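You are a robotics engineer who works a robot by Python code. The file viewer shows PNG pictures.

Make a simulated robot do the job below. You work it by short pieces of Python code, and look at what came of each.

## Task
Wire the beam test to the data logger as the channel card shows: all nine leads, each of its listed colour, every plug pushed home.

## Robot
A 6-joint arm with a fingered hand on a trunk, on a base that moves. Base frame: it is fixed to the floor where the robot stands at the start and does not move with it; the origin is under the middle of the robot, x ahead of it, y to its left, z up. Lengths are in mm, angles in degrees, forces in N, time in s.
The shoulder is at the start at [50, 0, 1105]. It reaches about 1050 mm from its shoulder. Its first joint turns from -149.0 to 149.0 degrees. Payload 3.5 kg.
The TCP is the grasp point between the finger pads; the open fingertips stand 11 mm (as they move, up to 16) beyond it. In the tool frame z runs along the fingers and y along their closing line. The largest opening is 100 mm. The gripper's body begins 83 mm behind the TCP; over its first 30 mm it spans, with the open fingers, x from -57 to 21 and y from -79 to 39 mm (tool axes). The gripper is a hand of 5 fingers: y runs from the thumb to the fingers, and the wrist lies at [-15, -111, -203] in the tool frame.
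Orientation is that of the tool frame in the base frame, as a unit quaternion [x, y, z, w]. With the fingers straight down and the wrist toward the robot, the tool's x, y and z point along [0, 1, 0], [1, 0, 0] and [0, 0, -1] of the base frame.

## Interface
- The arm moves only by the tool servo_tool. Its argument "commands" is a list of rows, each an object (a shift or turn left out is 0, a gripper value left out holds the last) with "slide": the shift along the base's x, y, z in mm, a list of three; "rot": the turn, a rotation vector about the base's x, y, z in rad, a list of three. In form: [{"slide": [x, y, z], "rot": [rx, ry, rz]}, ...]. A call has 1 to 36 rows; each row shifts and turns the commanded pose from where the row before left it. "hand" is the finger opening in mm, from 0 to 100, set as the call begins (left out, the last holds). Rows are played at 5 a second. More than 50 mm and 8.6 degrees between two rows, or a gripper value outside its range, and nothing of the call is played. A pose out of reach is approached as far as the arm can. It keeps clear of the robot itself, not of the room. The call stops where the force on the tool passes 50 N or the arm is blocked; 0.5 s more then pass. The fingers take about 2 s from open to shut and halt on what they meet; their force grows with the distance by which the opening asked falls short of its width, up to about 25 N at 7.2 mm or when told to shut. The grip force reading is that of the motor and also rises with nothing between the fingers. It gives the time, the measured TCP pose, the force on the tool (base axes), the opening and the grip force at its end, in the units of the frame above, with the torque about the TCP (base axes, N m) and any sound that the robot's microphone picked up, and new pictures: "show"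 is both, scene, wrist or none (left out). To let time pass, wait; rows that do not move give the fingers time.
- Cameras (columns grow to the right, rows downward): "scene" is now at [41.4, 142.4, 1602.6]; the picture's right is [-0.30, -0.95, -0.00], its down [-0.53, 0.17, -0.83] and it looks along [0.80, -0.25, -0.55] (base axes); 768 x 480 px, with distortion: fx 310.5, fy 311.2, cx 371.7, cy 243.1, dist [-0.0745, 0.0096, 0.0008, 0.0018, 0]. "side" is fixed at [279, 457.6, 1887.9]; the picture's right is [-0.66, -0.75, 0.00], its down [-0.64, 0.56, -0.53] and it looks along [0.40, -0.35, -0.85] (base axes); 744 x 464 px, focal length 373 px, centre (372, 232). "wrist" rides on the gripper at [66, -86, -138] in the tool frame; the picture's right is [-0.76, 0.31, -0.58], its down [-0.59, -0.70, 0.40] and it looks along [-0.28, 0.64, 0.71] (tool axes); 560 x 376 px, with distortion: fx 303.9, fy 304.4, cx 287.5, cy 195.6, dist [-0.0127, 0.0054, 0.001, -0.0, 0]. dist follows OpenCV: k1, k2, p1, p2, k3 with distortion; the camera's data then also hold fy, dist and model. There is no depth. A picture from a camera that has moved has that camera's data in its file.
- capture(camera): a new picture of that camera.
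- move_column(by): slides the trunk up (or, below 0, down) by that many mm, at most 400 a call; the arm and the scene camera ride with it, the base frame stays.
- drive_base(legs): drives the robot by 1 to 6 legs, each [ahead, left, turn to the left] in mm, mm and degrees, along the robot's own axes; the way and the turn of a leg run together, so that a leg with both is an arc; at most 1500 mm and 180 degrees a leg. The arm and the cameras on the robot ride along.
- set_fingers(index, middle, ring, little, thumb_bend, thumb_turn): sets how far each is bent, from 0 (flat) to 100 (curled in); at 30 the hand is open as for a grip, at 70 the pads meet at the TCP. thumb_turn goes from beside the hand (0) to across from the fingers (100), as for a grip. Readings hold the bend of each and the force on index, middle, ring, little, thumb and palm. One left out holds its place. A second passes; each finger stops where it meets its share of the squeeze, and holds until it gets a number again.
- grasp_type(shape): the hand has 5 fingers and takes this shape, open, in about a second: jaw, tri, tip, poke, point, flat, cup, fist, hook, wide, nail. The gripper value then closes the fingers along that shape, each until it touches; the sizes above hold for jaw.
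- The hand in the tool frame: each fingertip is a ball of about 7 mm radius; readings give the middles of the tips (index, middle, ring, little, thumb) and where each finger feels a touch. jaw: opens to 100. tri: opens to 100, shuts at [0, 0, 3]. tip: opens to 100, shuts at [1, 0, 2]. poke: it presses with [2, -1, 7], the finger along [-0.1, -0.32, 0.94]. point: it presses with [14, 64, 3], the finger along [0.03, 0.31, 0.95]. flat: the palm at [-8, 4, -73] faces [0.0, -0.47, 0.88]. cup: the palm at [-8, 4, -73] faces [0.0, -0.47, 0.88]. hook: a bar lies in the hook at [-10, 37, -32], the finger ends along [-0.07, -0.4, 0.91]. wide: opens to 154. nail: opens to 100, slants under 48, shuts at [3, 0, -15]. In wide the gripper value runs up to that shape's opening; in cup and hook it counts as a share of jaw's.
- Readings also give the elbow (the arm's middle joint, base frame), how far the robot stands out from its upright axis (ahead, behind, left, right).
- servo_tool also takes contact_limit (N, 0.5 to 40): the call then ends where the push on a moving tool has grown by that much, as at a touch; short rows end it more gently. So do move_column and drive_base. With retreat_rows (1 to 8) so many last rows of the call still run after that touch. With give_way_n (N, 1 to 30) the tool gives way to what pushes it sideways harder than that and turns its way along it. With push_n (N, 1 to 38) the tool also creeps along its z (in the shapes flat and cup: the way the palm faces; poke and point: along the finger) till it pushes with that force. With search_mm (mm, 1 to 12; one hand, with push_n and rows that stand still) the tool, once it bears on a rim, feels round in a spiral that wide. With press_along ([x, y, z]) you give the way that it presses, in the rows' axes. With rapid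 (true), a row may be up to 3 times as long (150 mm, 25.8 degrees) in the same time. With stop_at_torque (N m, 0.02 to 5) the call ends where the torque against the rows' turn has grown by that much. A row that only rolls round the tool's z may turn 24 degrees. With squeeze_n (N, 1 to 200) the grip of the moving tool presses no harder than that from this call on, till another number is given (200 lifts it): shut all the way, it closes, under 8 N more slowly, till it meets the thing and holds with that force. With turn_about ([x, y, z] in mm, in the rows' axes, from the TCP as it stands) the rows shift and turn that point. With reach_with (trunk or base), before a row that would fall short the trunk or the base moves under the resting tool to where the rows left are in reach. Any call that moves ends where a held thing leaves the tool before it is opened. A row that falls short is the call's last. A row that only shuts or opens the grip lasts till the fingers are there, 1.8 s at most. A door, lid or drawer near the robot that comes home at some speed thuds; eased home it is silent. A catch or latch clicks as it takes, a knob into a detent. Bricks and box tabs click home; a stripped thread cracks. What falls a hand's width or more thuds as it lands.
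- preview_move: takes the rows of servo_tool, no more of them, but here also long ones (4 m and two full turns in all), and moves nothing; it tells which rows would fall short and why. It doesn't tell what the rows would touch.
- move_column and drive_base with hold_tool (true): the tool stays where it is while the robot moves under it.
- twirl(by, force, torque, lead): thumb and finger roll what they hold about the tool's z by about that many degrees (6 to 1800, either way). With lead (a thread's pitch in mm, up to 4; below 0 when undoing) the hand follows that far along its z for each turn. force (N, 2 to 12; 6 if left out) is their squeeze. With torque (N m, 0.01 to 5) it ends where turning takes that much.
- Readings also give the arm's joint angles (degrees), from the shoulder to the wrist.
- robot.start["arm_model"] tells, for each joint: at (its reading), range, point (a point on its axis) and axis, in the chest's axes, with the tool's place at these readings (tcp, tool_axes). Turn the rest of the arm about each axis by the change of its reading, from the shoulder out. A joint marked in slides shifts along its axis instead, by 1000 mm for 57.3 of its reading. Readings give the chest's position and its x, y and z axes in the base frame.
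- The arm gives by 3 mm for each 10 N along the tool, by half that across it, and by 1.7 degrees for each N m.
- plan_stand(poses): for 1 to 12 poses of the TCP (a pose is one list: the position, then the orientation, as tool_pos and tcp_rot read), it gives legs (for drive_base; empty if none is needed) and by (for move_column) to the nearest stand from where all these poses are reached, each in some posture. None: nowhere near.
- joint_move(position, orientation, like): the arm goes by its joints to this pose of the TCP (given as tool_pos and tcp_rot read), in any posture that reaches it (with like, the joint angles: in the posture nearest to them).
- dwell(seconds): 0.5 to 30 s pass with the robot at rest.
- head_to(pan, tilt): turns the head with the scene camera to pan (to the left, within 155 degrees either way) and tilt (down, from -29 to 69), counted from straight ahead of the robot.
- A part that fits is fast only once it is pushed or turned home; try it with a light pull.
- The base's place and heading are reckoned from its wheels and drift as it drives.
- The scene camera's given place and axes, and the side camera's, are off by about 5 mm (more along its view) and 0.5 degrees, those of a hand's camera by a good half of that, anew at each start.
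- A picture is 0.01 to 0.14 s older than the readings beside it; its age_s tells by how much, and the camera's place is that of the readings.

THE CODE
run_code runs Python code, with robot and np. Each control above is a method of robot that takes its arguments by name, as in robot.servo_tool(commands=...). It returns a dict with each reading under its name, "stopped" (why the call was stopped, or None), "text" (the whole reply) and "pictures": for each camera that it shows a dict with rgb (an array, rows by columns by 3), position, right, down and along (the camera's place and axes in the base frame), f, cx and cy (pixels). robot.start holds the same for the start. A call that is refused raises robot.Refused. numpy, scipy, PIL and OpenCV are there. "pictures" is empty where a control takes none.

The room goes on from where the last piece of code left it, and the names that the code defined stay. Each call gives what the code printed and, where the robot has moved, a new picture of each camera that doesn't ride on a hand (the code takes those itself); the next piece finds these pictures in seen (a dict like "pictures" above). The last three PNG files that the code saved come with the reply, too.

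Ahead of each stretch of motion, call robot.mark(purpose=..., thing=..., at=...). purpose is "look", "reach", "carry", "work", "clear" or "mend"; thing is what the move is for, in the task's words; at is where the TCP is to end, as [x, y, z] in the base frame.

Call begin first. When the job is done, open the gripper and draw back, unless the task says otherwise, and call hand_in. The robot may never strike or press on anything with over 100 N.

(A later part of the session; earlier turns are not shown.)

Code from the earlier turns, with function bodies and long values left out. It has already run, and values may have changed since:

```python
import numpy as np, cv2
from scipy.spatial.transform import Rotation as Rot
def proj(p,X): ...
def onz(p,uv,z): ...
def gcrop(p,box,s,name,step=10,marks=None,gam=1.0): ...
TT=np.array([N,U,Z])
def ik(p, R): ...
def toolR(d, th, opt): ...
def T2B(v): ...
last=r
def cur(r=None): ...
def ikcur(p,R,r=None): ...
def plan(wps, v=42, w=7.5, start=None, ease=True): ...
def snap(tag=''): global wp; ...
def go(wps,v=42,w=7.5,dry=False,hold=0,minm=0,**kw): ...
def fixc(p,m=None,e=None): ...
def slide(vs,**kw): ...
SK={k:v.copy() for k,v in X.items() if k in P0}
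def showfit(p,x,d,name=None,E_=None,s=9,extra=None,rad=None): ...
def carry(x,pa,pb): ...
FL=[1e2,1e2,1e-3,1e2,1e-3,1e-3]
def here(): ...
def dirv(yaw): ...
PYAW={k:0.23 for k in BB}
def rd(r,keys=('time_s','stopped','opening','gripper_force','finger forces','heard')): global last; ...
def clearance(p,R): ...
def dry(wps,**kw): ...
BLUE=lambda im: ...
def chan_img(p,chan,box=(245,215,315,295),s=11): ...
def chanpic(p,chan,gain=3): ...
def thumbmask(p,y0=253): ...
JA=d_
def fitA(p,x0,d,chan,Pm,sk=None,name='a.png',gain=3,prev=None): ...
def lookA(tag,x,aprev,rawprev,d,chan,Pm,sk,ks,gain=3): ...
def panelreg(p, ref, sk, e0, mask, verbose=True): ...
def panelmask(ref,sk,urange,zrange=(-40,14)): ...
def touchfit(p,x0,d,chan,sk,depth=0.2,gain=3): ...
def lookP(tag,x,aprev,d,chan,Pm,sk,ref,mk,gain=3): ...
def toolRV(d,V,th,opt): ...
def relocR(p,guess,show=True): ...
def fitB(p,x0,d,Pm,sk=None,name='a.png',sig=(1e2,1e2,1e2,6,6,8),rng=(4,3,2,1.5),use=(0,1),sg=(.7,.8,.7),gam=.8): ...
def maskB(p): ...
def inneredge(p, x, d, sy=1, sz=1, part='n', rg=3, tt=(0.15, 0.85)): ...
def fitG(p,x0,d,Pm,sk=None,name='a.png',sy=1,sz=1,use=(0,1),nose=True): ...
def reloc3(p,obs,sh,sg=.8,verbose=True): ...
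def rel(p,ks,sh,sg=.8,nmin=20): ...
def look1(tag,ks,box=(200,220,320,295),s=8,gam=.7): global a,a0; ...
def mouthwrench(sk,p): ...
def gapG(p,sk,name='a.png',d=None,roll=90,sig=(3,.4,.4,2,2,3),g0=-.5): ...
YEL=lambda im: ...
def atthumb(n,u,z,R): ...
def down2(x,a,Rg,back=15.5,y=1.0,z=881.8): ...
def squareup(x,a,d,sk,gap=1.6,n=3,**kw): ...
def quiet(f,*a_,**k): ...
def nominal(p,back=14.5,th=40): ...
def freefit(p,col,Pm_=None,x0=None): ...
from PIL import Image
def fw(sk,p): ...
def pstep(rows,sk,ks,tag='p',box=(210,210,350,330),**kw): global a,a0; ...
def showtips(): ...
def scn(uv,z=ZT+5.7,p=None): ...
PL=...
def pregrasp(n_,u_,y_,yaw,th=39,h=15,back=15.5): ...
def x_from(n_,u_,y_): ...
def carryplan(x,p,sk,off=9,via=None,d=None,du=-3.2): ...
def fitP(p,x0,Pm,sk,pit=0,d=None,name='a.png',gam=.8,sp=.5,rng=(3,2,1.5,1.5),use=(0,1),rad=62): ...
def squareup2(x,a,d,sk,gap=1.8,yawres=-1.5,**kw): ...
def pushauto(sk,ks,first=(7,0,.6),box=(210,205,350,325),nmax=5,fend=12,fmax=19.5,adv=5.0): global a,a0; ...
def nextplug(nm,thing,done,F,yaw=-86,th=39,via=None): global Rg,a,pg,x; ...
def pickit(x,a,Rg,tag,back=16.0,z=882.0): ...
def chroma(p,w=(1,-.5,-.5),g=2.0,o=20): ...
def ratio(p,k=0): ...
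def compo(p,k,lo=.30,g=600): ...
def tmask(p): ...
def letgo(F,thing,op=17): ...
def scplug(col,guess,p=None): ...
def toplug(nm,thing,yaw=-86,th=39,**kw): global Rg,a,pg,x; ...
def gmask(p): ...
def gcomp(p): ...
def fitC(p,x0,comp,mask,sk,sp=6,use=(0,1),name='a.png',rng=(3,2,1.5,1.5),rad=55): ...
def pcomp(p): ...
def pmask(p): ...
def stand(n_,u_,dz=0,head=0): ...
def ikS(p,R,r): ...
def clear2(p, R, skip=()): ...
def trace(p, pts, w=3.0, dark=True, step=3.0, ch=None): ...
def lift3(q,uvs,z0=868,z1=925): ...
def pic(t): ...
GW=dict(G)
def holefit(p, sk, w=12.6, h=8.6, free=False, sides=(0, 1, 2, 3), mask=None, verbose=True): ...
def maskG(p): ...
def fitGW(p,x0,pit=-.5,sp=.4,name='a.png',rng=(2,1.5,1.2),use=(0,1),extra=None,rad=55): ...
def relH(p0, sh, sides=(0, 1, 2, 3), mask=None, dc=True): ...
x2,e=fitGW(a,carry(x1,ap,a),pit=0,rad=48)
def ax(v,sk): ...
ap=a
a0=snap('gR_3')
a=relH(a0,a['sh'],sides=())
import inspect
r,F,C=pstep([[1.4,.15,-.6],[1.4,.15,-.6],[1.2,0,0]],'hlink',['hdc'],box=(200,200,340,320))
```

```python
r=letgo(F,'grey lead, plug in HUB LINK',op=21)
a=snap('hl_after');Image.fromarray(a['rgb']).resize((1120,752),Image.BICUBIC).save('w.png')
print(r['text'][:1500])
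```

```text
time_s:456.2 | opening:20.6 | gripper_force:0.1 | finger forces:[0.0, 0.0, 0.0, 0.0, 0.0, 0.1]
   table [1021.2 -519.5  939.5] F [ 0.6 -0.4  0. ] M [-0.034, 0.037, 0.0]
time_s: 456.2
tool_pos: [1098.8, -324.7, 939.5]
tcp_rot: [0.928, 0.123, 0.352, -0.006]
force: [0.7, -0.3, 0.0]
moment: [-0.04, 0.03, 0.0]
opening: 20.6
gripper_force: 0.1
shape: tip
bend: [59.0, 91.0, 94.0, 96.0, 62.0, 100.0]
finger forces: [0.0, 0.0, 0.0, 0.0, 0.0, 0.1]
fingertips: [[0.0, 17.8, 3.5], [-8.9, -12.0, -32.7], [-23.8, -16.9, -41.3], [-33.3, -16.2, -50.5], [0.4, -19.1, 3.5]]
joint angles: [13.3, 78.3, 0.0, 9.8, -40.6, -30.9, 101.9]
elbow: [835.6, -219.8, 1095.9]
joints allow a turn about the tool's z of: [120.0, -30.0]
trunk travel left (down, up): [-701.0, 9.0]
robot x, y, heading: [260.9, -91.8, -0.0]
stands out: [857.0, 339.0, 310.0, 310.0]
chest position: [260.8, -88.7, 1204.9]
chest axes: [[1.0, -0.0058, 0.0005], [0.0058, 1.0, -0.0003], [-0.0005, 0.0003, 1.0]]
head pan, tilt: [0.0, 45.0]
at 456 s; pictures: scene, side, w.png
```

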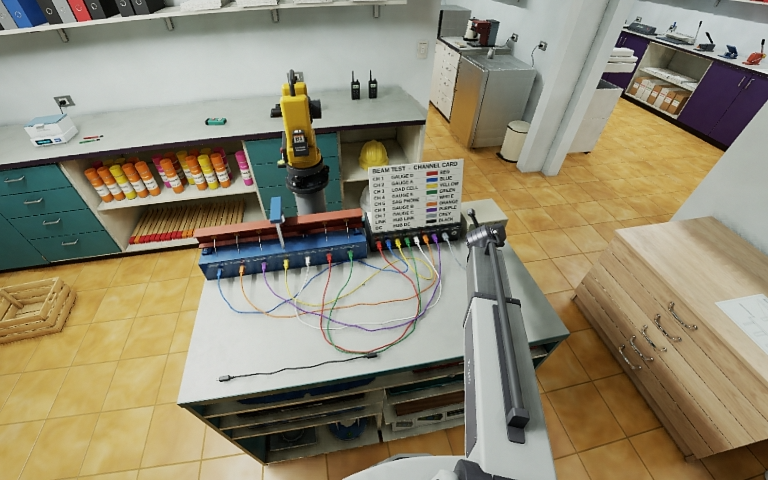

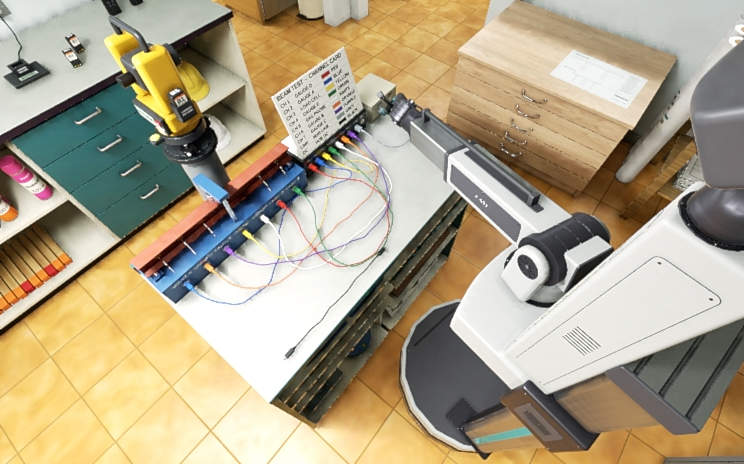

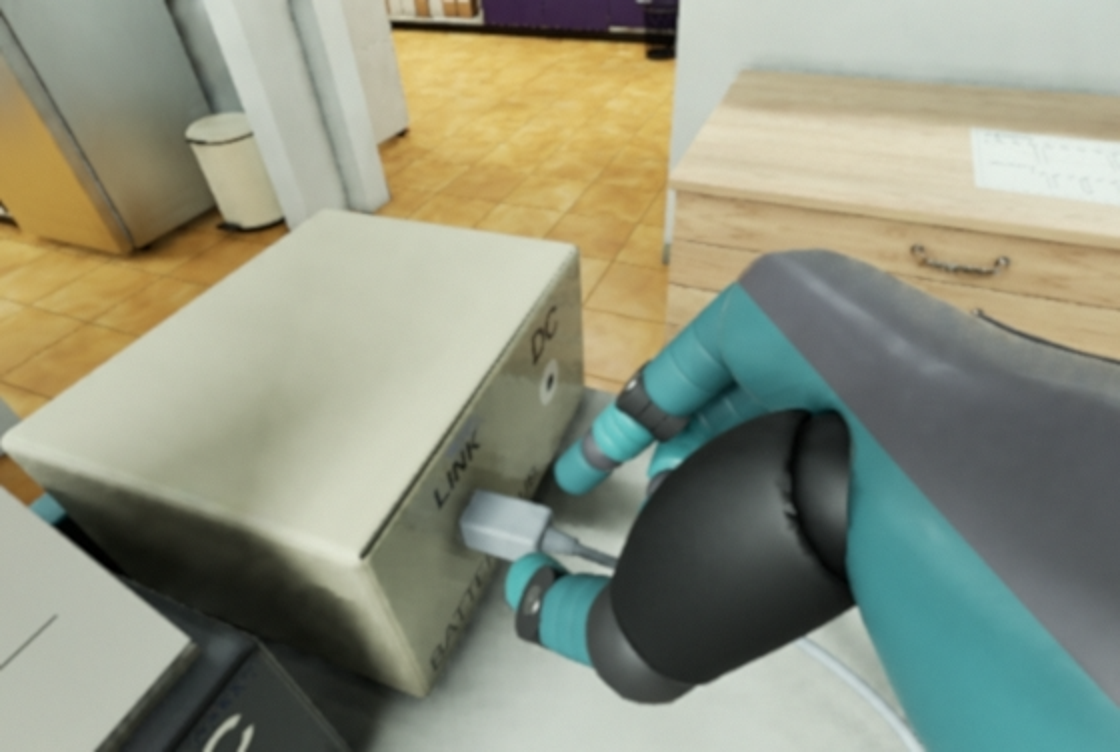

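```python
sc=seen['scene'];sd_=seen['side']
gcrop(sc,(200,320,420,400),5,'a.png');gcrop(sd_,(270,200,430,380),5,'b.png')
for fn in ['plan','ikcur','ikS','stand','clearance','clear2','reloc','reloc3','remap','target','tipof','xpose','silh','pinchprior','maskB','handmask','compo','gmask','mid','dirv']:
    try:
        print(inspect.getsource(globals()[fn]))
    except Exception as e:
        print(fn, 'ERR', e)
```

```text
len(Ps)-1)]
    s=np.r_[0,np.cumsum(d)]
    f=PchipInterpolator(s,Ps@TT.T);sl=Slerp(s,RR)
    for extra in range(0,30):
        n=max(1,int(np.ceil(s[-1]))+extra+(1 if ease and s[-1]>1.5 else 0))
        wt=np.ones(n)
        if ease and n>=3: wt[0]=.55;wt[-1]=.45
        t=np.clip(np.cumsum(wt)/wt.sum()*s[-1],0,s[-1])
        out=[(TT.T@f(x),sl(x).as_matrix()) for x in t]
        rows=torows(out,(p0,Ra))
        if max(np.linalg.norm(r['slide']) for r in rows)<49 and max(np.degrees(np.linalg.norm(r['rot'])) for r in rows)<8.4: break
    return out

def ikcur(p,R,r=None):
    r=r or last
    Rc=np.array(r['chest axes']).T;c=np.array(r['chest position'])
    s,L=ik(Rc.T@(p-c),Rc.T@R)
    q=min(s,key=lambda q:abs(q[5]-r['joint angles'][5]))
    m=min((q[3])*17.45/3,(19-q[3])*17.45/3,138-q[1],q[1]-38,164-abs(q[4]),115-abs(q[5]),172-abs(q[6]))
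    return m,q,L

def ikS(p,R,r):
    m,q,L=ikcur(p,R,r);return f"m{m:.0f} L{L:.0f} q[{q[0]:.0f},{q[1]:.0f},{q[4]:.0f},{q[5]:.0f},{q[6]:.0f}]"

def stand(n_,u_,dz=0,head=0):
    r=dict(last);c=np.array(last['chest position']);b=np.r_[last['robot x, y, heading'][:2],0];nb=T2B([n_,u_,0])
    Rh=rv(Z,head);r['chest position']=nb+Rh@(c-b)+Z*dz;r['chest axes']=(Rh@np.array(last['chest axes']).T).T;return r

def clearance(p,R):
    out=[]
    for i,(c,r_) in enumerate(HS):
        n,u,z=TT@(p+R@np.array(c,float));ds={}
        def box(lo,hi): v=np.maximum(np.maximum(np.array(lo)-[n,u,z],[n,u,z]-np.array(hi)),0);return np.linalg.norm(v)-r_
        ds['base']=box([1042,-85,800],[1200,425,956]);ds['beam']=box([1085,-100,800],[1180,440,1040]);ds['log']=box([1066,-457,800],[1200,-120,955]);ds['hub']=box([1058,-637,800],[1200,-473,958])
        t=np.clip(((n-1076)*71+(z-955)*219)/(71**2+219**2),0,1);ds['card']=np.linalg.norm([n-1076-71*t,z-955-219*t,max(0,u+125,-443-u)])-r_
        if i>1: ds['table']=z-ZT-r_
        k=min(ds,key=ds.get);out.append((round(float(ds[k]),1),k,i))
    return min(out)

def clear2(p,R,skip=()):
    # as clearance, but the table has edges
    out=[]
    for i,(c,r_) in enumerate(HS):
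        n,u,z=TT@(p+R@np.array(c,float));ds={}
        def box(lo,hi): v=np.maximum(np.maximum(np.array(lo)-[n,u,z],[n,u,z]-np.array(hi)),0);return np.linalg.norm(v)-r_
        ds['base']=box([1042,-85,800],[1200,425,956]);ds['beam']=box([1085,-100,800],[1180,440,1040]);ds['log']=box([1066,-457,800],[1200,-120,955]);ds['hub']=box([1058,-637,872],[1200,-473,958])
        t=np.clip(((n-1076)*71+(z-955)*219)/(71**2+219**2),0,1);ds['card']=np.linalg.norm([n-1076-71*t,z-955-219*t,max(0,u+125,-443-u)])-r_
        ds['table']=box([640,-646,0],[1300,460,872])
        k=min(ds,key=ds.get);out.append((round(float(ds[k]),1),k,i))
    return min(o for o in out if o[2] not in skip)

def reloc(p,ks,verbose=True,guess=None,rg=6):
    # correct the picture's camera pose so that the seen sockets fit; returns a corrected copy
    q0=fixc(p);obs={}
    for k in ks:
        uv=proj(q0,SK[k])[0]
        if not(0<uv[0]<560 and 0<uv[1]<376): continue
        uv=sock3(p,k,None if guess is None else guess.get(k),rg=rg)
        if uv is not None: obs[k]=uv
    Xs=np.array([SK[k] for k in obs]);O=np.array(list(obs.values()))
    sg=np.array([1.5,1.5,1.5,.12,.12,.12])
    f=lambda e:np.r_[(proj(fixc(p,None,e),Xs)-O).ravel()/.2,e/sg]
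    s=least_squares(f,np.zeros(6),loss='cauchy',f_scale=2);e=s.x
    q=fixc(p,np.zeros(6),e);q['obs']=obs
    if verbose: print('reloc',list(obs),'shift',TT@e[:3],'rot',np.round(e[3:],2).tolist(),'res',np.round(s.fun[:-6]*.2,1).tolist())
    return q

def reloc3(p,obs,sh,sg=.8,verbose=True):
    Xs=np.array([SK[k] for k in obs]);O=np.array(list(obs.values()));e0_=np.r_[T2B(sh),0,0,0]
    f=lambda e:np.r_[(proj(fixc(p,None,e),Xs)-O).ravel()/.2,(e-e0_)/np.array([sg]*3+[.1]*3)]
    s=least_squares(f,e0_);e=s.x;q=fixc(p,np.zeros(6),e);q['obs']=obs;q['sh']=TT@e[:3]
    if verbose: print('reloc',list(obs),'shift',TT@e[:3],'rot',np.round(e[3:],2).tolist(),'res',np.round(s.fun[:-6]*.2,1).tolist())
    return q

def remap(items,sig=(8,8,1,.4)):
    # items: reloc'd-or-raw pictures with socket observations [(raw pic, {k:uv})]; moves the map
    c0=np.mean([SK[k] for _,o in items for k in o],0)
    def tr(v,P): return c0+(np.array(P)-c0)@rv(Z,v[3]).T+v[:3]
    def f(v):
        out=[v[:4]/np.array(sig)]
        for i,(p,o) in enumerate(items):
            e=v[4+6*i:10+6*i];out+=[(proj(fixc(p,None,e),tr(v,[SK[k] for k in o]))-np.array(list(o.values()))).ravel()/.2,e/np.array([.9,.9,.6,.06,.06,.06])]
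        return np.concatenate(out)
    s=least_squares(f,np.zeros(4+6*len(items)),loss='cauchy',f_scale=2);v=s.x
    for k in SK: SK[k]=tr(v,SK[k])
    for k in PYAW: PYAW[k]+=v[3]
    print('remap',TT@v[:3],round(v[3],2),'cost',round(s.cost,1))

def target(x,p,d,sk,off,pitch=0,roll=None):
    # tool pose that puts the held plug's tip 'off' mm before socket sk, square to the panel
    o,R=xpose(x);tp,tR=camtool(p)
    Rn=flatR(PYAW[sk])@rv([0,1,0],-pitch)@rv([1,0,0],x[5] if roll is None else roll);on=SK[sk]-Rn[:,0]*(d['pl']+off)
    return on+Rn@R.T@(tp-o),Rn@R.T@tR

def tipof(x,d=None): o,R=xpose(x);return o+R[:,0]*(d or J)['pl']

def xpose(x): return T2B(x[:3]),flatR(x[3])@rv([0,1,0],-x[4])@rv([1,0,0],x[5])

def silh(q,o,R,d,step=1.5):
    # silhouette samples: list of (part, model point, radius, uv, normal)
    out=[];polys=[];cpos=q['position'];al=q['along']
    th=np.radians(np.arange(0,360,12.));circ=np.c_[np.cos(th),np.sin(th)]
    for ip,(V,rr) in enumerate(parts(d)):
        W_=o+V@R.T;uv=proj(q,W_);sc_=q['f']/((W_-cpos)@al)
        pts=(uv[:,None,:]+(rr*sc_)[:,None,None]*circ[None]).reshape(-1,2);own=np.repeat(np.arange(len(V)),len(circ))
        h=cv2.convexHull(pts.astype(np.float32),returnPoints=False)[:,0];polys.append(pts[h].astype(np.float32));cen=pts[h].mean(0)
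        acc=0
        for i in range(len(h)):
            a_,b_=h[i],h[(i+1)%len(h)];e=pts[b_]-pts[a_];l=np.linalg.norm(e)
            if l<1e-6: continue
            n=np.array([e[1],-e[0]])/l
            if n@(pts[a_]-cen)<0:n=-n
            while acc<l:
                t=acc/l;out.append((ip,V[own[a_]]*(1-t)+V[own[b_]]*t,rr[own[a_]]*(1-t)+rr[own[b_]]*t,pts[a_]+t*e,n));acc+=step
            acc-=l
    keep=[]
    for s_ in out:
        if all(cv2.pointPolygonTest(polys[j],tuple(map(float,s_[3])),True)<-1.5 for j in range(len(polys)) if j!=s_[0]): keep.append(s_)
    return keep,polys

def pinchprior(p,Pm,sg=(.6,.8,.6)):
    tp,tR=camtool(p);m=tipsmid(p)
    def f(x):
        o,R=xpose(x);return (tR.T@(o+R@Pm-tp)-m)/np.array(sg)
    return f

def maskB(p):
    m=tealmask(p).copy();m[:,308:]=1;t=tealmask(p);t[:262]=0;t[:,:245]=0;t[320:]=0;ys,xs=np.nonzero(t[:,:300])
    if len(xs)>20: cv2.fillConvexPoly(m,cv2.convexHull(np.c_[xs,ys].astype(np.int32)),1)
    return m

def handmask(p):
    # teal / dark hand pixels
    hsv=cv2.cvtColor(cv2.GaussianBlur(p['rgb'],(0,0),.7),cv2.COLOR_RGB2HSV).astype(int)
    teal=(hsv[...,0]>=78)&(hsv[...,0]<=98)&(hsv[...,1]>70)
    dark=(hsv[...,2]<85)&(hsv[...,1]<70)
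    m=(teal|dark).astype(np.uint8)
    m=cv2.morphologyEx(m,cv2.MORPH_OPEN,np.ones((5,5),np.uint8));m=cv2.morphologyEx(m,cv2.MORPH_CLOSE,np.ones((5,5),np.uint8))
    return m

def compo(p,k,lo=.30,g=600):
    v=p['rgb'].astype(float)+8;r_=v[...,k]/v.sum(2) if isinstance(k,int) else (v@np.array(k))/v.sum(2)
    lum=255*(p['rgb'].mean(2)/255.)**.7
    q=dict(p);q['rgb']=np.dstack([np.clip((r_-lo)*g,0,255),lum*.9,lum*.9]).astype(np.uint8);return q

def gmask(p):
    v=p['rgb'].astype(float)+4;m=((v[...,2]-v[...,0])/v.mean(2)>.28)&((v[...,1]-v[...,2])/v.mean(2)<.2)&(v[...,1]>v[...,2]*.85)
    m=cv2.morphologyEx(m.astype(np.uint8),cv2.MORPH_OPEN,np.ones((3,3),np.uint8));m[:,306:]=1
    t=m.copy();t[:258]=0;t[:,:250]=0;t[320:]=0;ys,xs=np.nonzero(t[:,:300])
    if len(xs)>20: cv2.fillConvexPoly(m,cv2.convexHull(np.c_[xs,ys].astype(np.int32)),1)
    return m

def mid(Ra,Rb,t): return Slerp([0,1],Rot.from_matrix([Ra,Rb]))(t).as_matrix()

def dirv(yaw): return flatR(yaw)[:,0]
at 456 s; pictures: a.png, b.png
```

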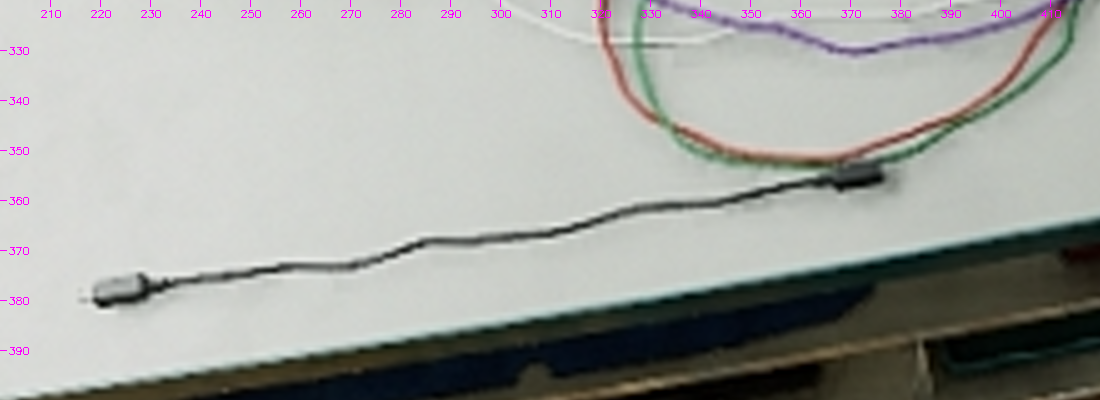

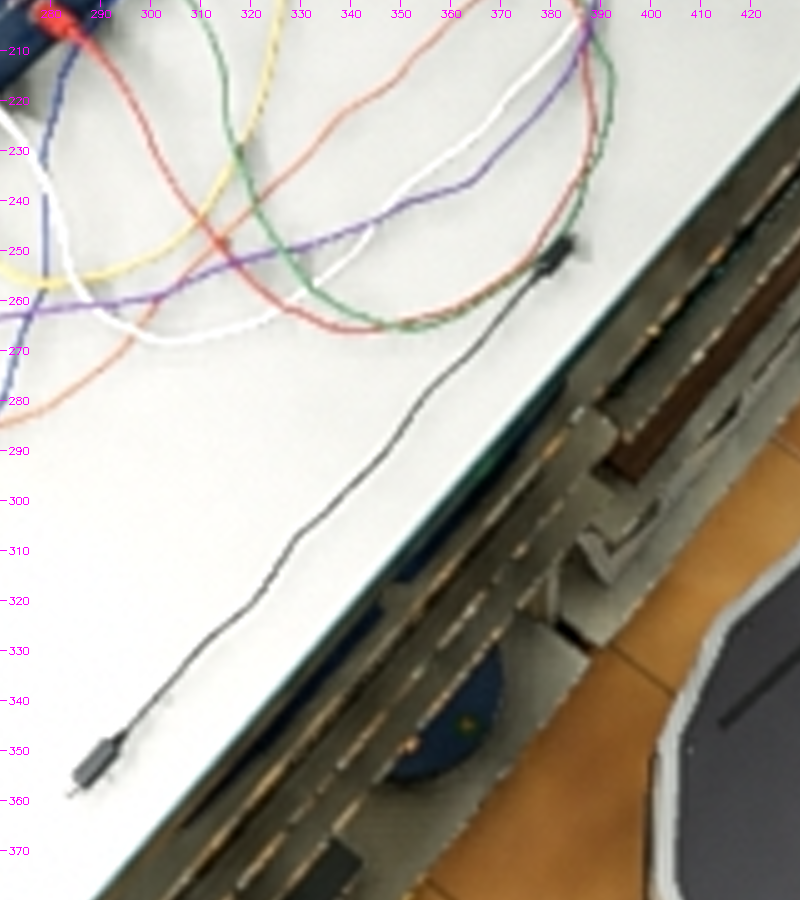

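```python
print({k:np.round(TT@v,1).tolist() for k,v in SK.items()})
print(PL)
for uv in [(219,379),(229.5,377),(366.5,355.5),(377,354.3)]:
    print(uv,TT@onz(sc,uv,878))
for uv in [(286.3,356.7),(293,348.6),(378.5,254.5),(384.3,247.8)]:
    print('side',uv,TT@onz(sd_,uv,878))
gcrop(sc,(200,230,480,300),4,'a.png',marks=proj(sc,[SK[k]-T2B([13,0,0]) for k in SK]))
for st in [(240,-138),(220,-180),(200,-230),(240,-220)]:
    r_=stand(*st);print(st)
    for th in (33,38):
        for yaw in (80,90,100):
            R_=toolR(dirv(yaw),th,'B');print('  ',th,yaw,ikS(T2B([687,338,882]),R_,r_),ikS(T2B([687,338,897]),R_,r_))
```

```text
{'b1': [1041.2, 385.8, 917.6], 'b2': [1041.4, 314.0, 917.6], 'b3': [1041.7, 242.3, 917.6], 'b4': [1041.9, 170.6, 917.6], 'b5': [1042.2, 98.9, 917.6], 'b6': [1042.4, 27.2, 917.6], 'b7': [1042.7, -44.6, 917.6], 'ch1': [1069.0, -148.0, 917.2], 'ch2': [1068.6, -181.9, 917.2], 'ch4': [1067.9, -249.9, 917.2], 'ch5': [1067.6, -283.9, 917.2], 'ch6': [1067.3, -317.9, 917.2], 'ch7': [1066.9, -351.8, 917.2], 'dc': [1066.1, -429.6, 917.2], 'ch3': [1068.3, -215.9, 917.2], 'link': [1066.5, -390.8, 917.2], 'hlink': [1057.2, -522.1, 917.2], 'hdc': [1059.6, -592.0, 917.2]}
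{'orange': (868.7, -522.5, -93.6), 'white': (838.7, -550, -92), 'red': (805, -555.6, -96), 'green': (718.5, -519.5, -97), 'purple': (687.6, -536.6, -95.2)}
(219, 379) [685.2 360.4 878. ]
(229.5, 377) [686.2 333.  878. ]
(366.5, 355.5) [682.2 -32.8 878. ]
(377, 354.3) [680.2 -61.6 878. ]
side (286.3, 356.7) [685.8 349.7 878. ]
side (293, 348.6) [686.8 323.6 878. ]
side (378.5, 254.5) [683. -44. 878.]
side (384.3, 247.8) [683.3 -74.  878. ]
(240, -138)
   33 80 m4 L491 q[-66,71,-41,-34,103] m2 L486 q[-66,73,-39,-35,101]
   33 90 m2 L486 q[-62,71,-27,-26,82] m1 L482 q[-62,72,-25,-28,81]
   33 100 m3 L488 q[-59,71,-4,-23,52] m1 L483 q[-59,72,-4,-24,52]
   38 80 m1 L483 q[-65,69,-44,-28,110] m-1 L478 q[-65,71,-42,-29,107]
   38 90 m0 L480 q[-61,69,-26,-20,84] m-2 L475 q[-61,71,-24,-22,82]
   38 100 m1 L484 q[-57,69,7,-18,44] m-0 L479 q[-57,71,6,-20,45]
(220, -180)
   33 80 m18 L535 q[-67,72,-40,-35,103] m17 L530 q[-67,74,-39,-37,101]
   33 90 m16 L529 q[-64,72,-27,-28,83] m15 L525 q[-64,74,-26,-30,81]
   33 100 m17 L530 q[-60,72,-6,-25,55] m15 L526 q[-60,74,-6,-26,55]
   38 80 m16 L527 q[-66,71,-43,-30,108] m14 L522 q[-66,72,-41,-31,106]
   38 90 m14 L523 q[-63,71,-26,-22,85] m13 L518 q[-63,72,-25,-24,83]
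   38 100 m15 L526 q[-59,71,2,-20,50] m14 L521 q[-59,72,2,-21,50]
(200, -230)
   33 80 m35 L585 q[-68,74,-39,-37,102] m34 L581 q[-68,75,-38,-38,101]
   33 90 m33 L579 q[-65,74,-28,-30,84] m32 L575 q[-65,75,-27,-32,83]
   33 100 m33 L579 q[-62,74,-9,-26,59] m32 L575 q[-62,75,-9,-28,58]
   38 80 m32 L577 q[-67,73,-42,-32,108] m31 L572 q[-67,74,-41,-33,106]
   38 90 m31 L572 q[-64,72,-27,-25,86] m29 L568 q[-64,74,-26,-26,85]
   38 100 m31 L574 q[-61,73,-2,-22,55] m30 L570 q[-61,74,-2,-23,55]
(240, -220)
   33 80 m26 L557 q[-71,73,-42,-39,107] m24 L553 q[-71,75,-41,-40,105]
   33 90 m23 L550 q[-68,73,-32,-31,90] m22 L545 q[-68,74,-30,-32,88]
   33 100 m23 L548 q[-65,73,-14,-26,65] m21 L544 q[-65,74,-13,-27,64]
   38 80 m23 L548 q[-70,72,-45,-33,113] m21 L544 q[-70,73,-44,-34,111]
   38 90 m21 L542 q[-67,71,-32,-25,93] m19 L538 q[-67,73,-31,-27,91]
   38 100 m21 L543 q[-64,72,-8,-21,62] m19 L538 q[-64,73,-7,-22,62]
at 456 s; pictures: a.png
```

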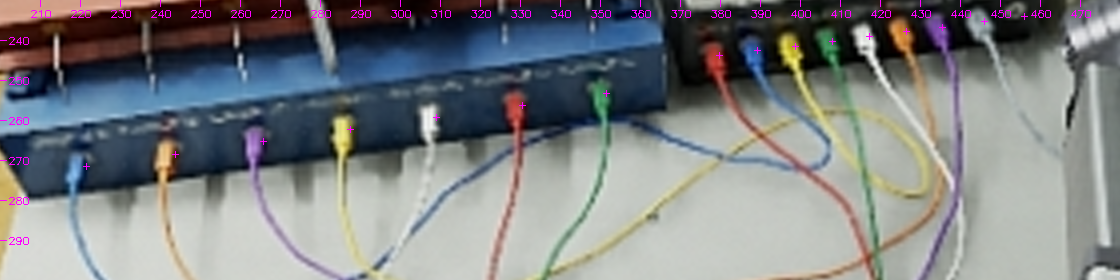

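```python
def B(n,u,z,yaw,th=38): return (T2B([n,u,z]),toolR(dirv(yaw),th,'B'))
def pathchk(start,wps,r_,v=42,w=7.5):
    global last
    l=dict(r_);l['tool_pos']=list(start[0]);l['tcp_rot']=list(Rot.from_matrix(start[1]).as_quat());old=last;last=l
    try:
        out=plan(wps,v,w);ms=[ikcur(p,R,l) for p,R in out]
        print('rows',len(out),'margin',round(min(m[0] for m in ms)),'L',round(min(m[2] for m in ms)),round(max(m[2] for m in ms)),'clear',min(clear2(p,R,(0,1)) for p,R in out))
        print('  ',[np.round(m[1][[0,1,4,5,6]]).astype(int).tolist() for m in ms[::3]+ms[-1:]])
    finally: last=old
    return out
for st in [(210,-208),(190,-230),(200,-180)]:
    r_=stand(*st);print('STAND',st)
    p0,R0=cur();p0=p0+T2B([st[0]-240,st[1]+138,0])
    pathchk((p0,R0),[B(930,-480,1000,5),B(860,-50,1030,35),B(720,280,960,82),B(686,338,897,90)],r_)
    pathchk(B(686,338,882,90),[B(688,333,930,90),B(730,270,1130,60),B(800,130,1280,20),B(850,-100,1295,0),B(880,-330,1290,0)],r_)
    pathchk(B(880,-330,1290,0),[B(880,-370,1240,0),B(880,-480,1150,0),B(900,-570,1050,0),B(960,-592,960,0),B(1015,-592,922,0)],r_)
    for yaw in (60,90,110,130): print('  pick2',yaw,ikS(*B(790,-380,882,yaw),r_))
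    print('  hdc',ikS(*B(1042,-592,921,2),r_),clearance(*B(1042,-590,921,2)),' dc',ikS(*B(1049,-430,921,0),r_),clearance(*B(1049,-428,921,0)))
```

```text
STAND (210, -208)
rows 26 margin -8 L 457 631 clear (20.1, 'table', 6)
   [[13, 79, 12, -44, -19], [6, 84, 10, -52, -12], [-3, 85, 9, -53, -11], [-15, 86, 7, -54, -6], [-28, 87, 4, -54, -1], [-39, 87, 5, -54, -3], [-49, 84, 9, -52, -10], [-57, 81, 15, -50, -21], [-63, 75, 21, -46, -32], [-64, 73, 22, -45, -34]]
rows 24 margin 12 L 517 592 clear (28.0, 'table', 6)
   [[-64, 74, 21, -46, -34], [-65, 87, 9, -55, -10], [-65, 99, -3, -66, 11], [-62, 109, -13, -78, 29], [-56, 113, -19, -85, 39], [-45, 115, -19, -87, 38], [-32, 116, -16, -86, 33], [-17, 116, -8, -84, 20], [-10, 116, -4, -83, 13]]
rows 14 margin 11 L 512 686 clear (42.9, 'hub', 2)
   [[-9, 114, -3, -81, 12], [1, 105, 2, -72, 2], [11, 96, 8, -64, -9], [15, 86, 12, -55, -16], [13, 79, 11, -48, -14], [13, 79, 11, -47, -14]]
  pick2 60 m-5 L464 q[21,68,36,-68,-91]
  pick2 90 m21 L544 q[25,72,29,-89,-116]
  pick2 110 m17 L602 q[24,73,22,-98,-132]
  pick2 130 m10 L656 q[22,75,14,-105,-148]
  hdc m34 L709 q[12,79,12,-48,-16] (5.7, 'hub', 0)  dc m41 L674 q[-2,79,1,-45,5] (7.4, 'log', 0)
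STAND (190, -230)
rows 26 margin 1 L 482 634 clear (20.1, 'table', 6)
   [[12, 79, 11, -44, -18], [4, 84, 8, -52, -8], [-5, 86, 7, -53, -7], [-17, 86, 5, -54, -3], [-29, 87, 3, -54, 1], [-40, 87, 4, -54, -1], [-49, 85, 9, -53, -9], [-57, 81, 14, -51, -21], [-63, 75, 21, -47, -32], [-63, 74, 22, -46, -34]]
rows 24 margin 22 L 546 619 clear (28.0, 'table', 6)
   [[-63, 75, 21, -47, -34], [-65, 87, 9, -55, -11], [-65, 99, -2, -65, 11], [-62, 108, -13, -77, 29], [-56, 112, -19, -84, 40], [-46, 114, -19, -86, 40], [-33, 115, -16, -86, 34], [-20, 115, -9, -83, 22], [-13, 115, -6, -82, 16]]
rows 14 margin 16 L 527 696 clear (42.9, 'hub', 2)
   [[-11, 113, -5, -81, 15], [-2, 105, 1, -72, 5], [8, 96, 7, -63, -6], [13, 86, 10, -55, -12], [11, 80, 10, -47, -11], [10, 79, 9, -47, -11]]
  pick2 60 m-3 L470 q[17,68,36,-67,-88]
  pick2 90 m23 L548 q[22,72,30,-87,-114]
  pick2 110 m18 L607 q[21,73,23,-97,-130]
  pick2 130 m11 L661 q[19,75,16,-104,-145]
  hdc m31 L719 q[10,79,11,-47,-13] (5.7, 'hub', 0)  dc m40 L690 q[-4,79,-1,-46,8] (7.4, 'log', 0)
STAND (200, -180)
rows 25 margin -8 L 455 631 clear (20.1, 'table', 6)
   [[13, 80, 12, -45, -19], [7, 85, 12, -53, -15], [-2, 86, 11, -54, -14], [-14, 87, 9, -54, -9], [-27, 87, 6, -54, -4], [-38, 86, 9, -54, -9], [-48, 83, 13, -52, -18], [-56, 79, 19, -51, -29], [-61, 73, 23, -46, -38], [-61, 73, 23, -46, -38]]
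rows 24 margin 7 L 501 580 clear (28.0, 'table', 6)
   [[-61, 74, 23, -47, -37], [-62, 87, 11, -55, -14], [-62, 99, -1, -66, 8], [-59, 110, -11, -78, 26], [-53, 113, -17, -85, 37], [-42, 115, -17, -86, 36], [-29, 116, -14, -86, 30], [-14, 116, -6, -83, 17], [-7, 115, -3, -82, 11]]
rows 14 margin 16 L 528 706 clear (42.9, 'hub', 2)
   [[-6, 114, -2, -81, 9], [4, 105, 4, -72, 0], [14, 96, 10, -64, -11], [17, 86, 13, -56, -18], [15, 80, 13, -48, -17], [14, 79, 12, -48, -16]]
  pick2 60 m2 L486 q[24,69,35,-71,-92]
  pick2 90 m25 L568 q[27,72,29,-90,-117]
  pick2 110 m16 L626 q[26,74,22,-99,-133]
  pick2 130 m9 L679 q[23,75,13,-106,-149]
  hdc m28 L729 q[14,79,13,-48,-18] (5.7, 'hub', 0)  dc m41 L688 q[0,79,2,-46,2] (7.4, 'log', 0)
at 456 s; pictures: none, as the robot has not moved
```

```python
Bp_=B
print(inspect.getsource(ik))
import linecache,re
hits=[]
for k,v in linecache.cache.items():
    try: txt=''.join(v[2])
    except Exception: continue
    if re.search(r'(^|[;\s,])B\s*=[^=]',txt) and 'site-packages' not in k and 'lib/python' not in k: hits.append((k,[l for l in txt.split('\n') if re.search(r'(^|[;\s,])B\s*=[^=]',l)]))
print(hits)
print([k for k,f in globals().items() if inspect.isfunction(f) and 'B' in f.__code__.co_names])
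print(last['joint angles'],ikcur(*cur()))
```

```text
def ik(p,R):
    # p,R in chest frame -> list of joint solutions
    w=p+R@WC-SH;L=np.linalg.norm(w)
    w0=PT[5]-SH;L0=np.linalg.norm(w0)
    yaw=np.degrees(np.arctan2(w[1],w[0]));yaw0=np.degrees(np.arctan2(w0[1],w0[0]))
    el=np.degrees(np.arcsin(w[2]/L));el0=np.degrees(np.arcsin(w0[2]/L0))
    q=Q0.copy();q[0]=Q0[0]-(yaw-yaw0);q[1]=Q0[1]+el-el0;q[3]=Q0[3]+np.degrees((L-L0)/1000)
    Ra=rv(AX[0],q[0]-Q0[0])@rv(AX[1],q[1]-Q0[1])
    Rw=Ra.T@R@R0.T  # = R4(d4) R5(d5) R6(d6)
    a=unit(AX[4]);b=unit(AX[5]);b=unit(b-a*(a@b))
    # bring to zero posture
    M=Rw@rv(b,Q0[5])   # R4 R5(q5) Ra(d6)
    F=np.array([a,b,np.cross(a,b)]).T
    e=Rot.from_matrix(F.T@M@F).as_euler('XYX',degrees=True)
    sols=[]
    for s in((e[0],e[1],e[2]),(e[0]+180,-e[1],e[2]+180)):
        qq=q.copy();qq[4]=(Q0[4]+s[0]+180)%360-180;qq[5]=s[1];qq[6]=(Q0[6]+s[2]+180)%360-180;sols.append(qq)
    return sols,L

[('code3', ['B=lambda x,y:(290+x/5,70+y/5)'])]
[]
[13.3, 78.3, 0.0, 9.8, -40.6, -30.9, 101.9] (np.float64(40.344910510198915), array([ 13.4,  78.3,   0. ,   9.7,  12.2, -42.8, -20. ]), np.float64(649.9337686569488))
at 456 s; pictures: none, as the robot has not moved
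```

```python
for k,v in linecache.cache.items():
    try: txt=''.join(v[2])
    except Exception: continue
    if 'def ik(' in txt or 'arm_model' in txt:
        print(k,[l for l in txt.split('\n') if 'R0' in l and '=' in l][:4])
am=robot.start['arm_model'];print(am['tool_axes'])
for cand in (np.array(am['tool_axes']).T,np.array(am['tool_axes'])):
    R0=cand;print(ikcur(*cur())[1],last['joint angles'])
R0=np.array(am['tool_axes']).T
```

```text
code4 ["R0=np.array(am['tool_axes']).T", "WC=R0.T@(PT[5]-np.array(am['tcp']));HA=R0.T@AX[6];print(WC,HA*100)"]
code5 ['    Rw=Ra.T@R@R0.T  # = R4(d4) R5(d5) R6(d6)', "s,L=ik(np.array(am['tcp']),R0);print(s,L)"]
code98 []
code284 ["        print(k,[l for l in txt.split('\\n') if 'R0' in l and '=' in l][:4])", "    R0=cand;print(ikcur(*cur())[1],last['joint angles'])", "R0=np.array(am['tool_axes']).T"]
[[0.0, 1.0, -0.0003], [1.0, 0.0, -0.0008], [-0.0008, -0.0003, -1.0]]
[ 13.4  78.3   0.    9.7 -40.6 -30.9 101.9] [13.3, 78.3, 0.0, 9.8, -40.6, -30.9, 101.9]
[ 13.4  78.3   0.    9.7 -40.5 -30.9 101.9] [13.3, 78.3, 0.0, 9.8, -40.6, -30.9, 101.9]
at 456 s; pictures: none, as the robot has not moved
```

```python
for st in [(210,-208),(190,-230),(170,-200)]:
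    r_=stand(*st);print('STAND',st)
    ps,Rs_=cur();ps=ps+T2B([st[0]-240,st[1]+138,0])
    pathchk((ps,Rs_),[B(950,-480,1000,5),B(900,-50,1030,30),B(745,280,960,80),B(686,338,897,90)],r_)
    pathchk(B(686,338,882,90),[B(688,333,930,90),B(730,270,1130,60),B(800,130,1280,20),B(850,-100,1295,0),B(880,-330,1290,0)],r_)
    pathchk(B(880,-330,1290,0),[B(880,-370,1240,0),B(880,-480,1150,0),B(900,-570,1050,0),B(960,-592,960,0),B(1015,-592,922,0)],r_)
    for yaw in (45,60,90,110,130): print('  pick2',yaw,ikS(*B(790,-380,882,yaw),r_),ikS(*B(830,-450,882,yaw),r_))
    print('  hdc',ikS(*B(1042,-592,921,2),r_),clearance(*B(1042,-590,921,2)),' dc',ikS(*B(1049,-430,921,0),r_),clearance(*B(1049,-428,921,0)))
```

```text
STAND (210, -208)
rows 26 margin 6 L 497 634 clear (20.1, 'table', 6)
   [[12, 80, -39, -33, 100], [5, 85, -34, -43, 98], [-5, 86, -35, -45, 100], [-17, 87, -38, -49, 105], [-29, 87, -41, -52, 109], [-39, 87, -39, -50, 106], [-48, 84, -35, -43, 100], [-56, 81, -29, -35, 91], [-63, 75, -26, -27, 85], [-64, 73, -26, -25, 84]]
rows 24 margin 12 L 517 592 clear (28.0, 'table', 6)
   [[-64, 74, -25, -26, 83], [-65, 87, -32, -45, 96], [-65, 99, -39, -65, 105], [-62, 109, -45, -85, 113], [-56, 113, -50, -96, 118], [-45, 115, -50, -97, 116], [-32, 116, -48, -93, 111], [-17, 116, -41, -85, 102], [-10, 116, -37, -80, 97]]
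rows 14 margin 11 L 512 686 clear (42.9, 'hub', 2)
   [[-9, 114, -37, -78, 97], [1, 105, -32, -65, 94], [11, 96, -28, -52, 89], [15, 86, -29, -42, 91], [13, 79, -36, -37, 100], [13, 79, -36, -37, 101]]
  pick2 45 m-15 L435 q[17,67,45,-24,-4] m7 L500 q[22,70,45,-30,-6]
  pick2 60 m-5 L464 q[21,68,54,-39,-24] m17 L532 q[26,71,53,-44,-24]
  pick2 90 m21 L544 q[25,72,55,-67,-43] m36 L615 q[28,74,54,-71,-43]
  pick2 110 m32 L602 q[24,73,51,-83,-53] m29 L673 q[27,75,51,-86,-54]
  pick2 130 m18 L656 q[22,75,47,-97,-63] m15 L726 q[25,76,46,-100,-64]
  hdc m34 L709 q[12,79,-35,-36,99] (5.7, 'hub', 0)  dc m41 L674 q[-2,79,-46,-46,117] (7.4, 'log', 0)
STAND (190, -230)
rows 27 margin 14 L 522 638 clear (20.1, 'table', 6)
   [[12, 79, -39, -33, 101], [4, 85, -36, -44, 101], [-6, 86, -37, -46, 103], [-17, 87, -39, -50, 106], [-28, 87, -41, -53, 110], [-38, 87, -40, -52, 109], [-46, 85, -36, -46, 102], [-54, 82, -31, -38, 94], [-60, 78, -25, -31, 84], [-63, 74, -24, -26, 83]]
rows 24 margin 18 L 546 619 clear (28.0, 'table', 6)
   [[-63, 75, -23, -26, 82], [-65, 87, -32, -45, 95], [-65, 99, -39, -64, 105], [-62, 108, -45, -84, 113], [-56, 112, -50, -95, 118], [-46, 114, -50, -97, 117], [-33, 115, -48, -94, 113], [-20, 115, -42, -85, 104], [-13, 115, -39, -81, 99]]
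rows 14 margin 16 L 527 696 clear (42.9, 'hub', 2)
   [[-11, 113, -38, -79, 99], [-2, 105, -34, -66, 97], [8, 96, -30, -54, 93], [13, 86, -31, -43, 94], [11, 80, -37, -39, 103], [10, 79, -38, -39, 104]]
  pick2 45 m-12 L443 q[13,67,39,-22,4] m8 L505 q[18,70,42,-28,-1]
  pick2 60 m-3 L470 q[17,68,53,-36,-20] m19 L535 q[22,71,52,-42,-21]
  pick2 90 m23 L548 q[22,72,55,-65,-41] m36 L618 q[25,74,54,-69,-42]
  pick2 110 m34 L607 q[21,73,52,-81,-52] m31 L676 q[25,75,51,-84,-52]
  pick2 130 m20 L661 q[19,75,47,-95,-62] m17 L730 q[23,76,46,-98,-63]
  hdc m31 L719 q[10,79,-37,-38,101] (5.7, 'hub', 0)  dc m40 L690 q[-4,79,-47,-48,119] (7.4, 'log', 0)
STAND (170, -200)
rows 26 margin 18 L 532 641 clear (20.1, 'table', 6)
   [[12, 80, -39, -33, 100], [4, 85, -34, -43, 98], [-6, 86, -35, -46, 100], [-17, 87, -37, -48, 103], [-28, 87, -40, -51, 107], [-37, 87, -37, -48, 103], [-45, 85, -32, -41, 95], [-53, 81, -25, -34, 84], [-59, 75, -19, -26, 76], [-60, 74, -19, -24, 76]]
rows 24 margin 18 L 535 612 clear (28.0, 'table', 6)
   [[-60, 75, -18, -25, 75], [-61, 87, -29, -43, 91], [-61, 99, -37, -62, 102], [-58, 108, -44, -82, 110], [-52, 112, -49, -93, 116], [-42, 114, -49, -94, 115], [-30, 114, -47, -91, 111], [-16, 115, -41, -82, 102], [-9, 114, -37, -78, 97]]
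rows 14 margin 24 L 552 725 clear (42.9, 'hub', 2)
   [[-8, 113, -36, -76, 97], [1, 104, -33, -64, 95], [10, 96, -29, -52, 91], [14, 87, -30, -42, 92], [12, 80, -36, -38, 100], [12, 79, -37, -38, 101]]
  pick2 45 m-3 L471 q[15,69,40,-25,2] m19 L536 q[20,71,42,-30,-2]
  pick2 60 m7 L500 q[19,70,52,-39,-20] m29 L567 q[24,72,51,-43,-21]
  pick2 90 m33 L580 q[23,73,54,-66,-41] m37 L650 q[27,75,54,-70,-42]
  pick2 110 m33 L638 q[23,74,52,-82,-52] m29 L709 q[26,76,51,-86,-52]
  pick2 130 m19 L693 q[21,76,47,-96,-62] m16 L762 q[24,77,46,-99,-63]
  hdc m21 L748 q[11,80,-35,-37,99] (5.7, 'hub', 0)  dc m33 L714 q[-2,79,-45,-46,116] (7.4, 'log', 0)
at 456 s; pictures: none, as the robot has not moved
```

```python
a_before=rel(a,['hdc'],[-1.6,2.4,.8])
bx,by,bh=last['robot x, y, heading'];tb=T2B([170,-200,0]);dl=tb[:2]-[bx,by];print(dl)
robot.mark(purpose='reach',thing='black lead (step to where its plug is in reach)',at=[float(v) for v in cur()[0]+np.r_[dl,0]])
r=robot.drive_base(legs=[[float(dl[0]),float(dl[1]),0]]);rd(r);print(r['robot x, y, heading'],here(),r['chest position'])
a=snap('after_drive')
gcrop(a,(0,0,560,376),2,'a.png',step=0,marks=proj(fixc(a),[SK[k] for k in ('dc','hlink','hdc','link')]))
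```

```text
reloc ['hdc'] shift [-1.8  2.4  0.7] rot [0.0, 0.01, -0.01] res [0.0, 0.0]
[-57.3 -73.9]
time_s:457.7 | opening:20.3 | gripper_force:0.0 | finger forces:[0.1, 0.0, 0.0, 0.0, 0.0, 0.0]
[203.6, -162.6, -0.6] [ 950.1 -580.2  941.3] [202.2, -163.4, 1206.0]
at 458 s; pictures: scene, side, a.png
```

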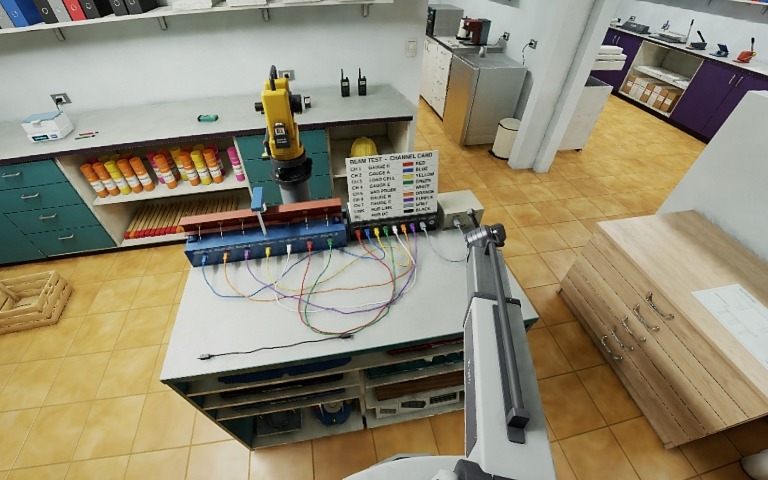

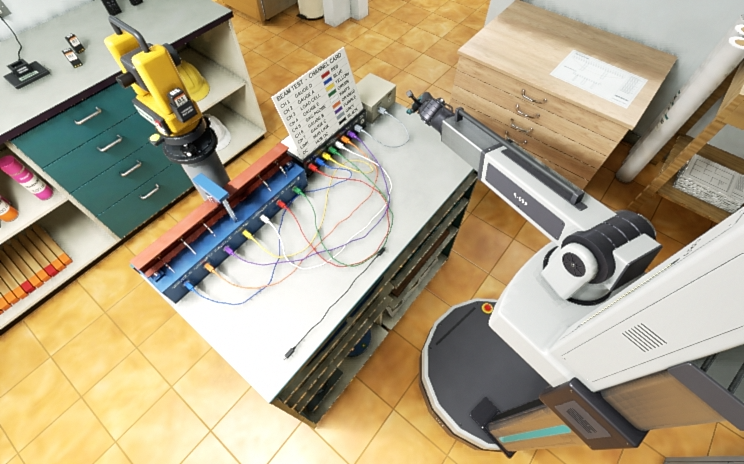

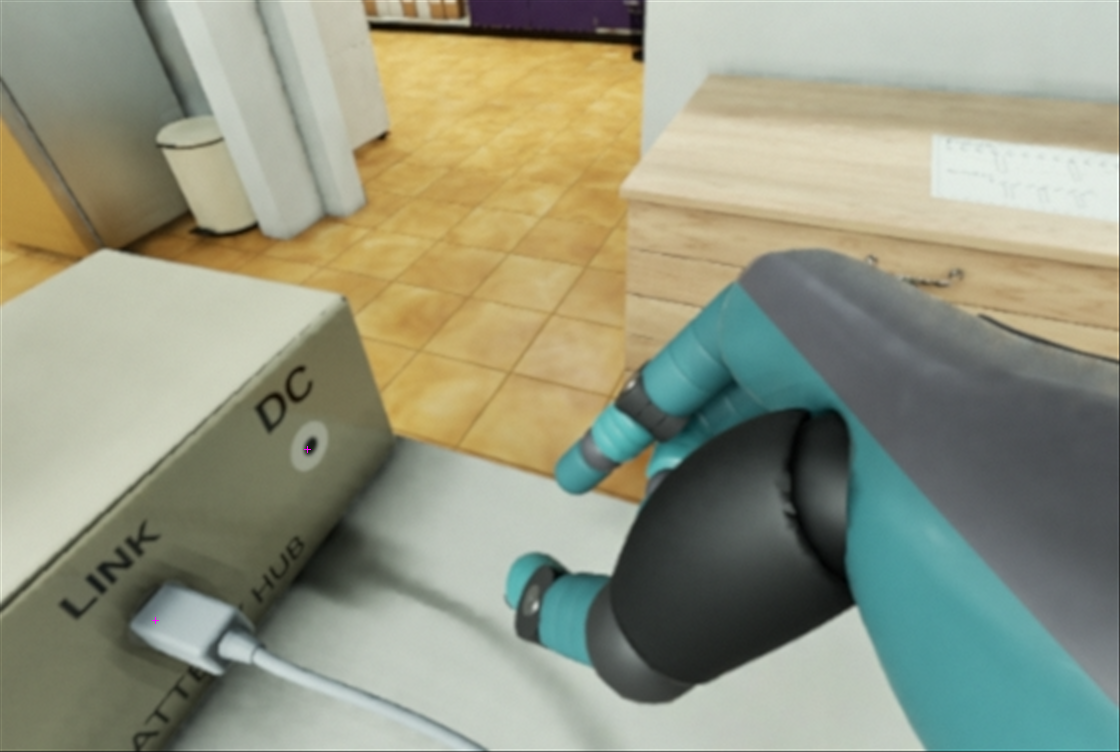

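```python
a_ad=a
a2=rel(a,['hdc'],[-1.6,2.4,.8],sg=2)
sc=seen['scene'];gcrop(sc,(185,325,245,375),12,'a.png')
print(FL)
pg,Rg=pregrasp(686,341,92,91,38);print(TT@pg)
wps=[B(930,-480,1000,5),B(880,-50,1030,32),B(735,285,955,82),(pg,Rg)]
dry(wps)
```

```text
reloc ['hdc'] shift [-1.2  2.6  1.1] rot [0.0, -0.0, 0.0] res [-0.0, -0.0]
[100.0, 100.0, 0.001, 100.0, 0.001, 0.001]
[685.1 337.  896.8]
26 [(75.6, 'table', 6), (101.2, 'table', 6), (119.7, 'table', 6), (126.7, 'table', 6), (131.8, 'table', 6), (136.4, 'table', 6), (140.4, 'table', 6), (143.8, 'table', 6), (146.6, 'table', 6), (149.0, 'table', 6), (150.8, 'table', 6), (152.1, 'table', 6), (152.8, 'table', 6), (153.1, 'table', 6), (152.0, 'table', 6), (148.7, 'table', 6), (143.4, 'table', 6), (136.4, 'table', 6), (127.7, 'table', 6), (117.6, 'table', 6), (106.2, 'table', 6), (93.8, 'table', 6), (80.5, 'table', 6), (61.5, 'table', 6), (33.2, 'table', 6), (19.9, 'table', 6)]
[[-39, -33, 100], [-33, -43, 97], [-34, -45, 99], [-36, -47, 102], [-39, -50, 106], [-36, -47, 101], [-31, -41, 94], [-24, -33, 84], [-17, -25, 74], [-16, -24, 73]] margin 12
every row is in reach
fingertips at the last pose, as now bent (base frame): [[631.0, 462.0, 892.0], [607.0, 428.0, 915.0], [605.0, 411.0, 914.0], [609.0, 398.0, 914.0], [594.0, 454.0, 893.0]]
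at 458 s; pictures: scene, side, a.png
```

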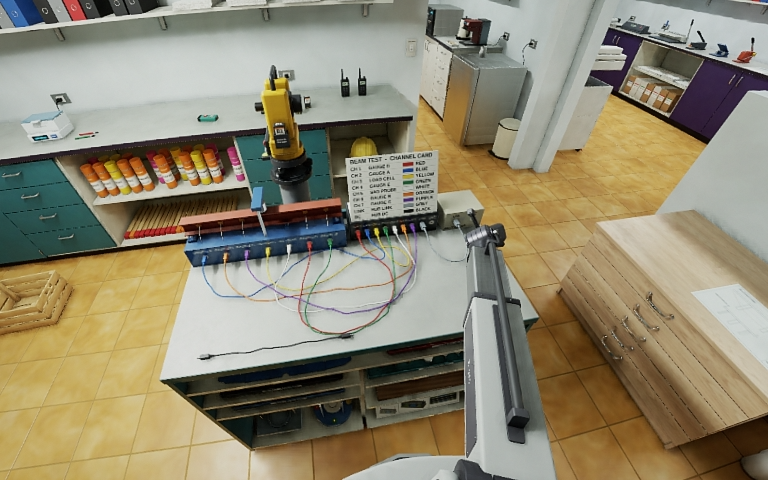

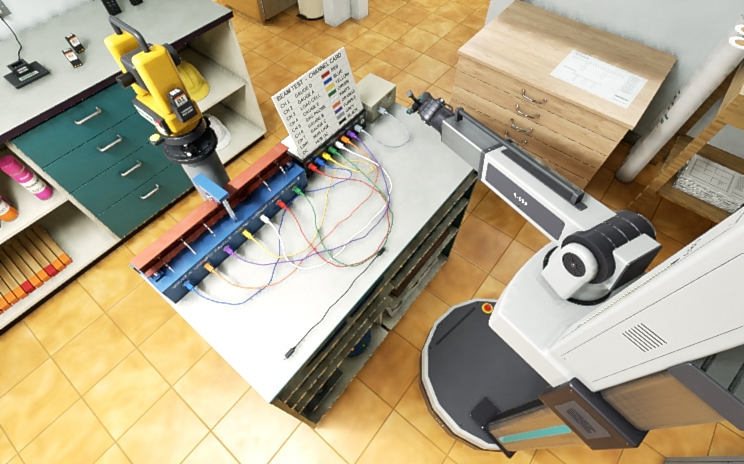

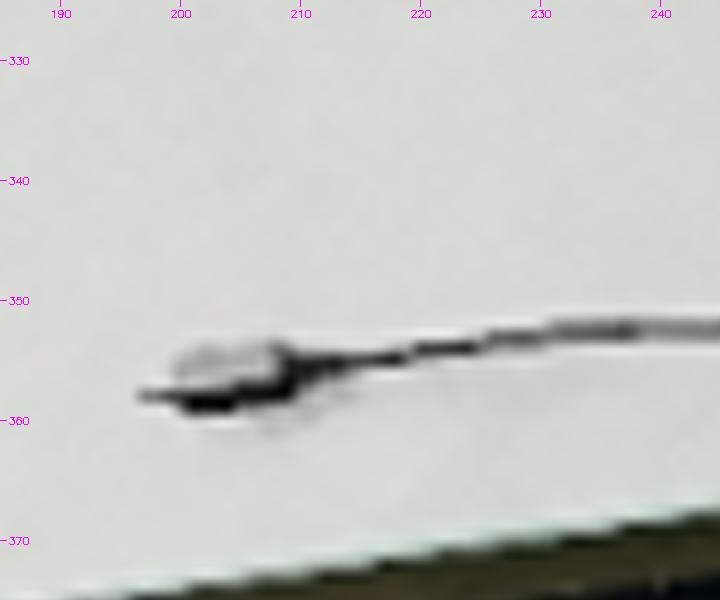

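```python
robot.mark(purpose='reach',thing='black lead, left plug',at=[float(v) for v in pg])
r=go(wps,hand=26);a=snap('bk_pre')
x0=np.array([685.5,354,877.7,92,0,0]);im=gcrop(a,(180,170,400,330),5,'a.png')
showfit(a,x0,JA,'b.png',rad=70);print(r['fingertips'])
```

```text
time_s:463.9 | opening:27.7 | gripper_force:0.1 | finger forces:[0.0, 0.1, 0.0, 0.0, 0.0, 0.0]
   table [687.  337.5 897.3] err [1.9 0.4 0.5] [-0.2 -0.2  0. ] F [0.5 0.7 0.2]
[[0.3, 20.1, 4.4], [-8.9, -12.0, -32.7], [-23.8, -16.9, -41.3], [-32.4, -15.9, -49.4], [0.4, -20.4, 3.1]]
at 464 s; pictures: scene, side, a.png, b.png
```

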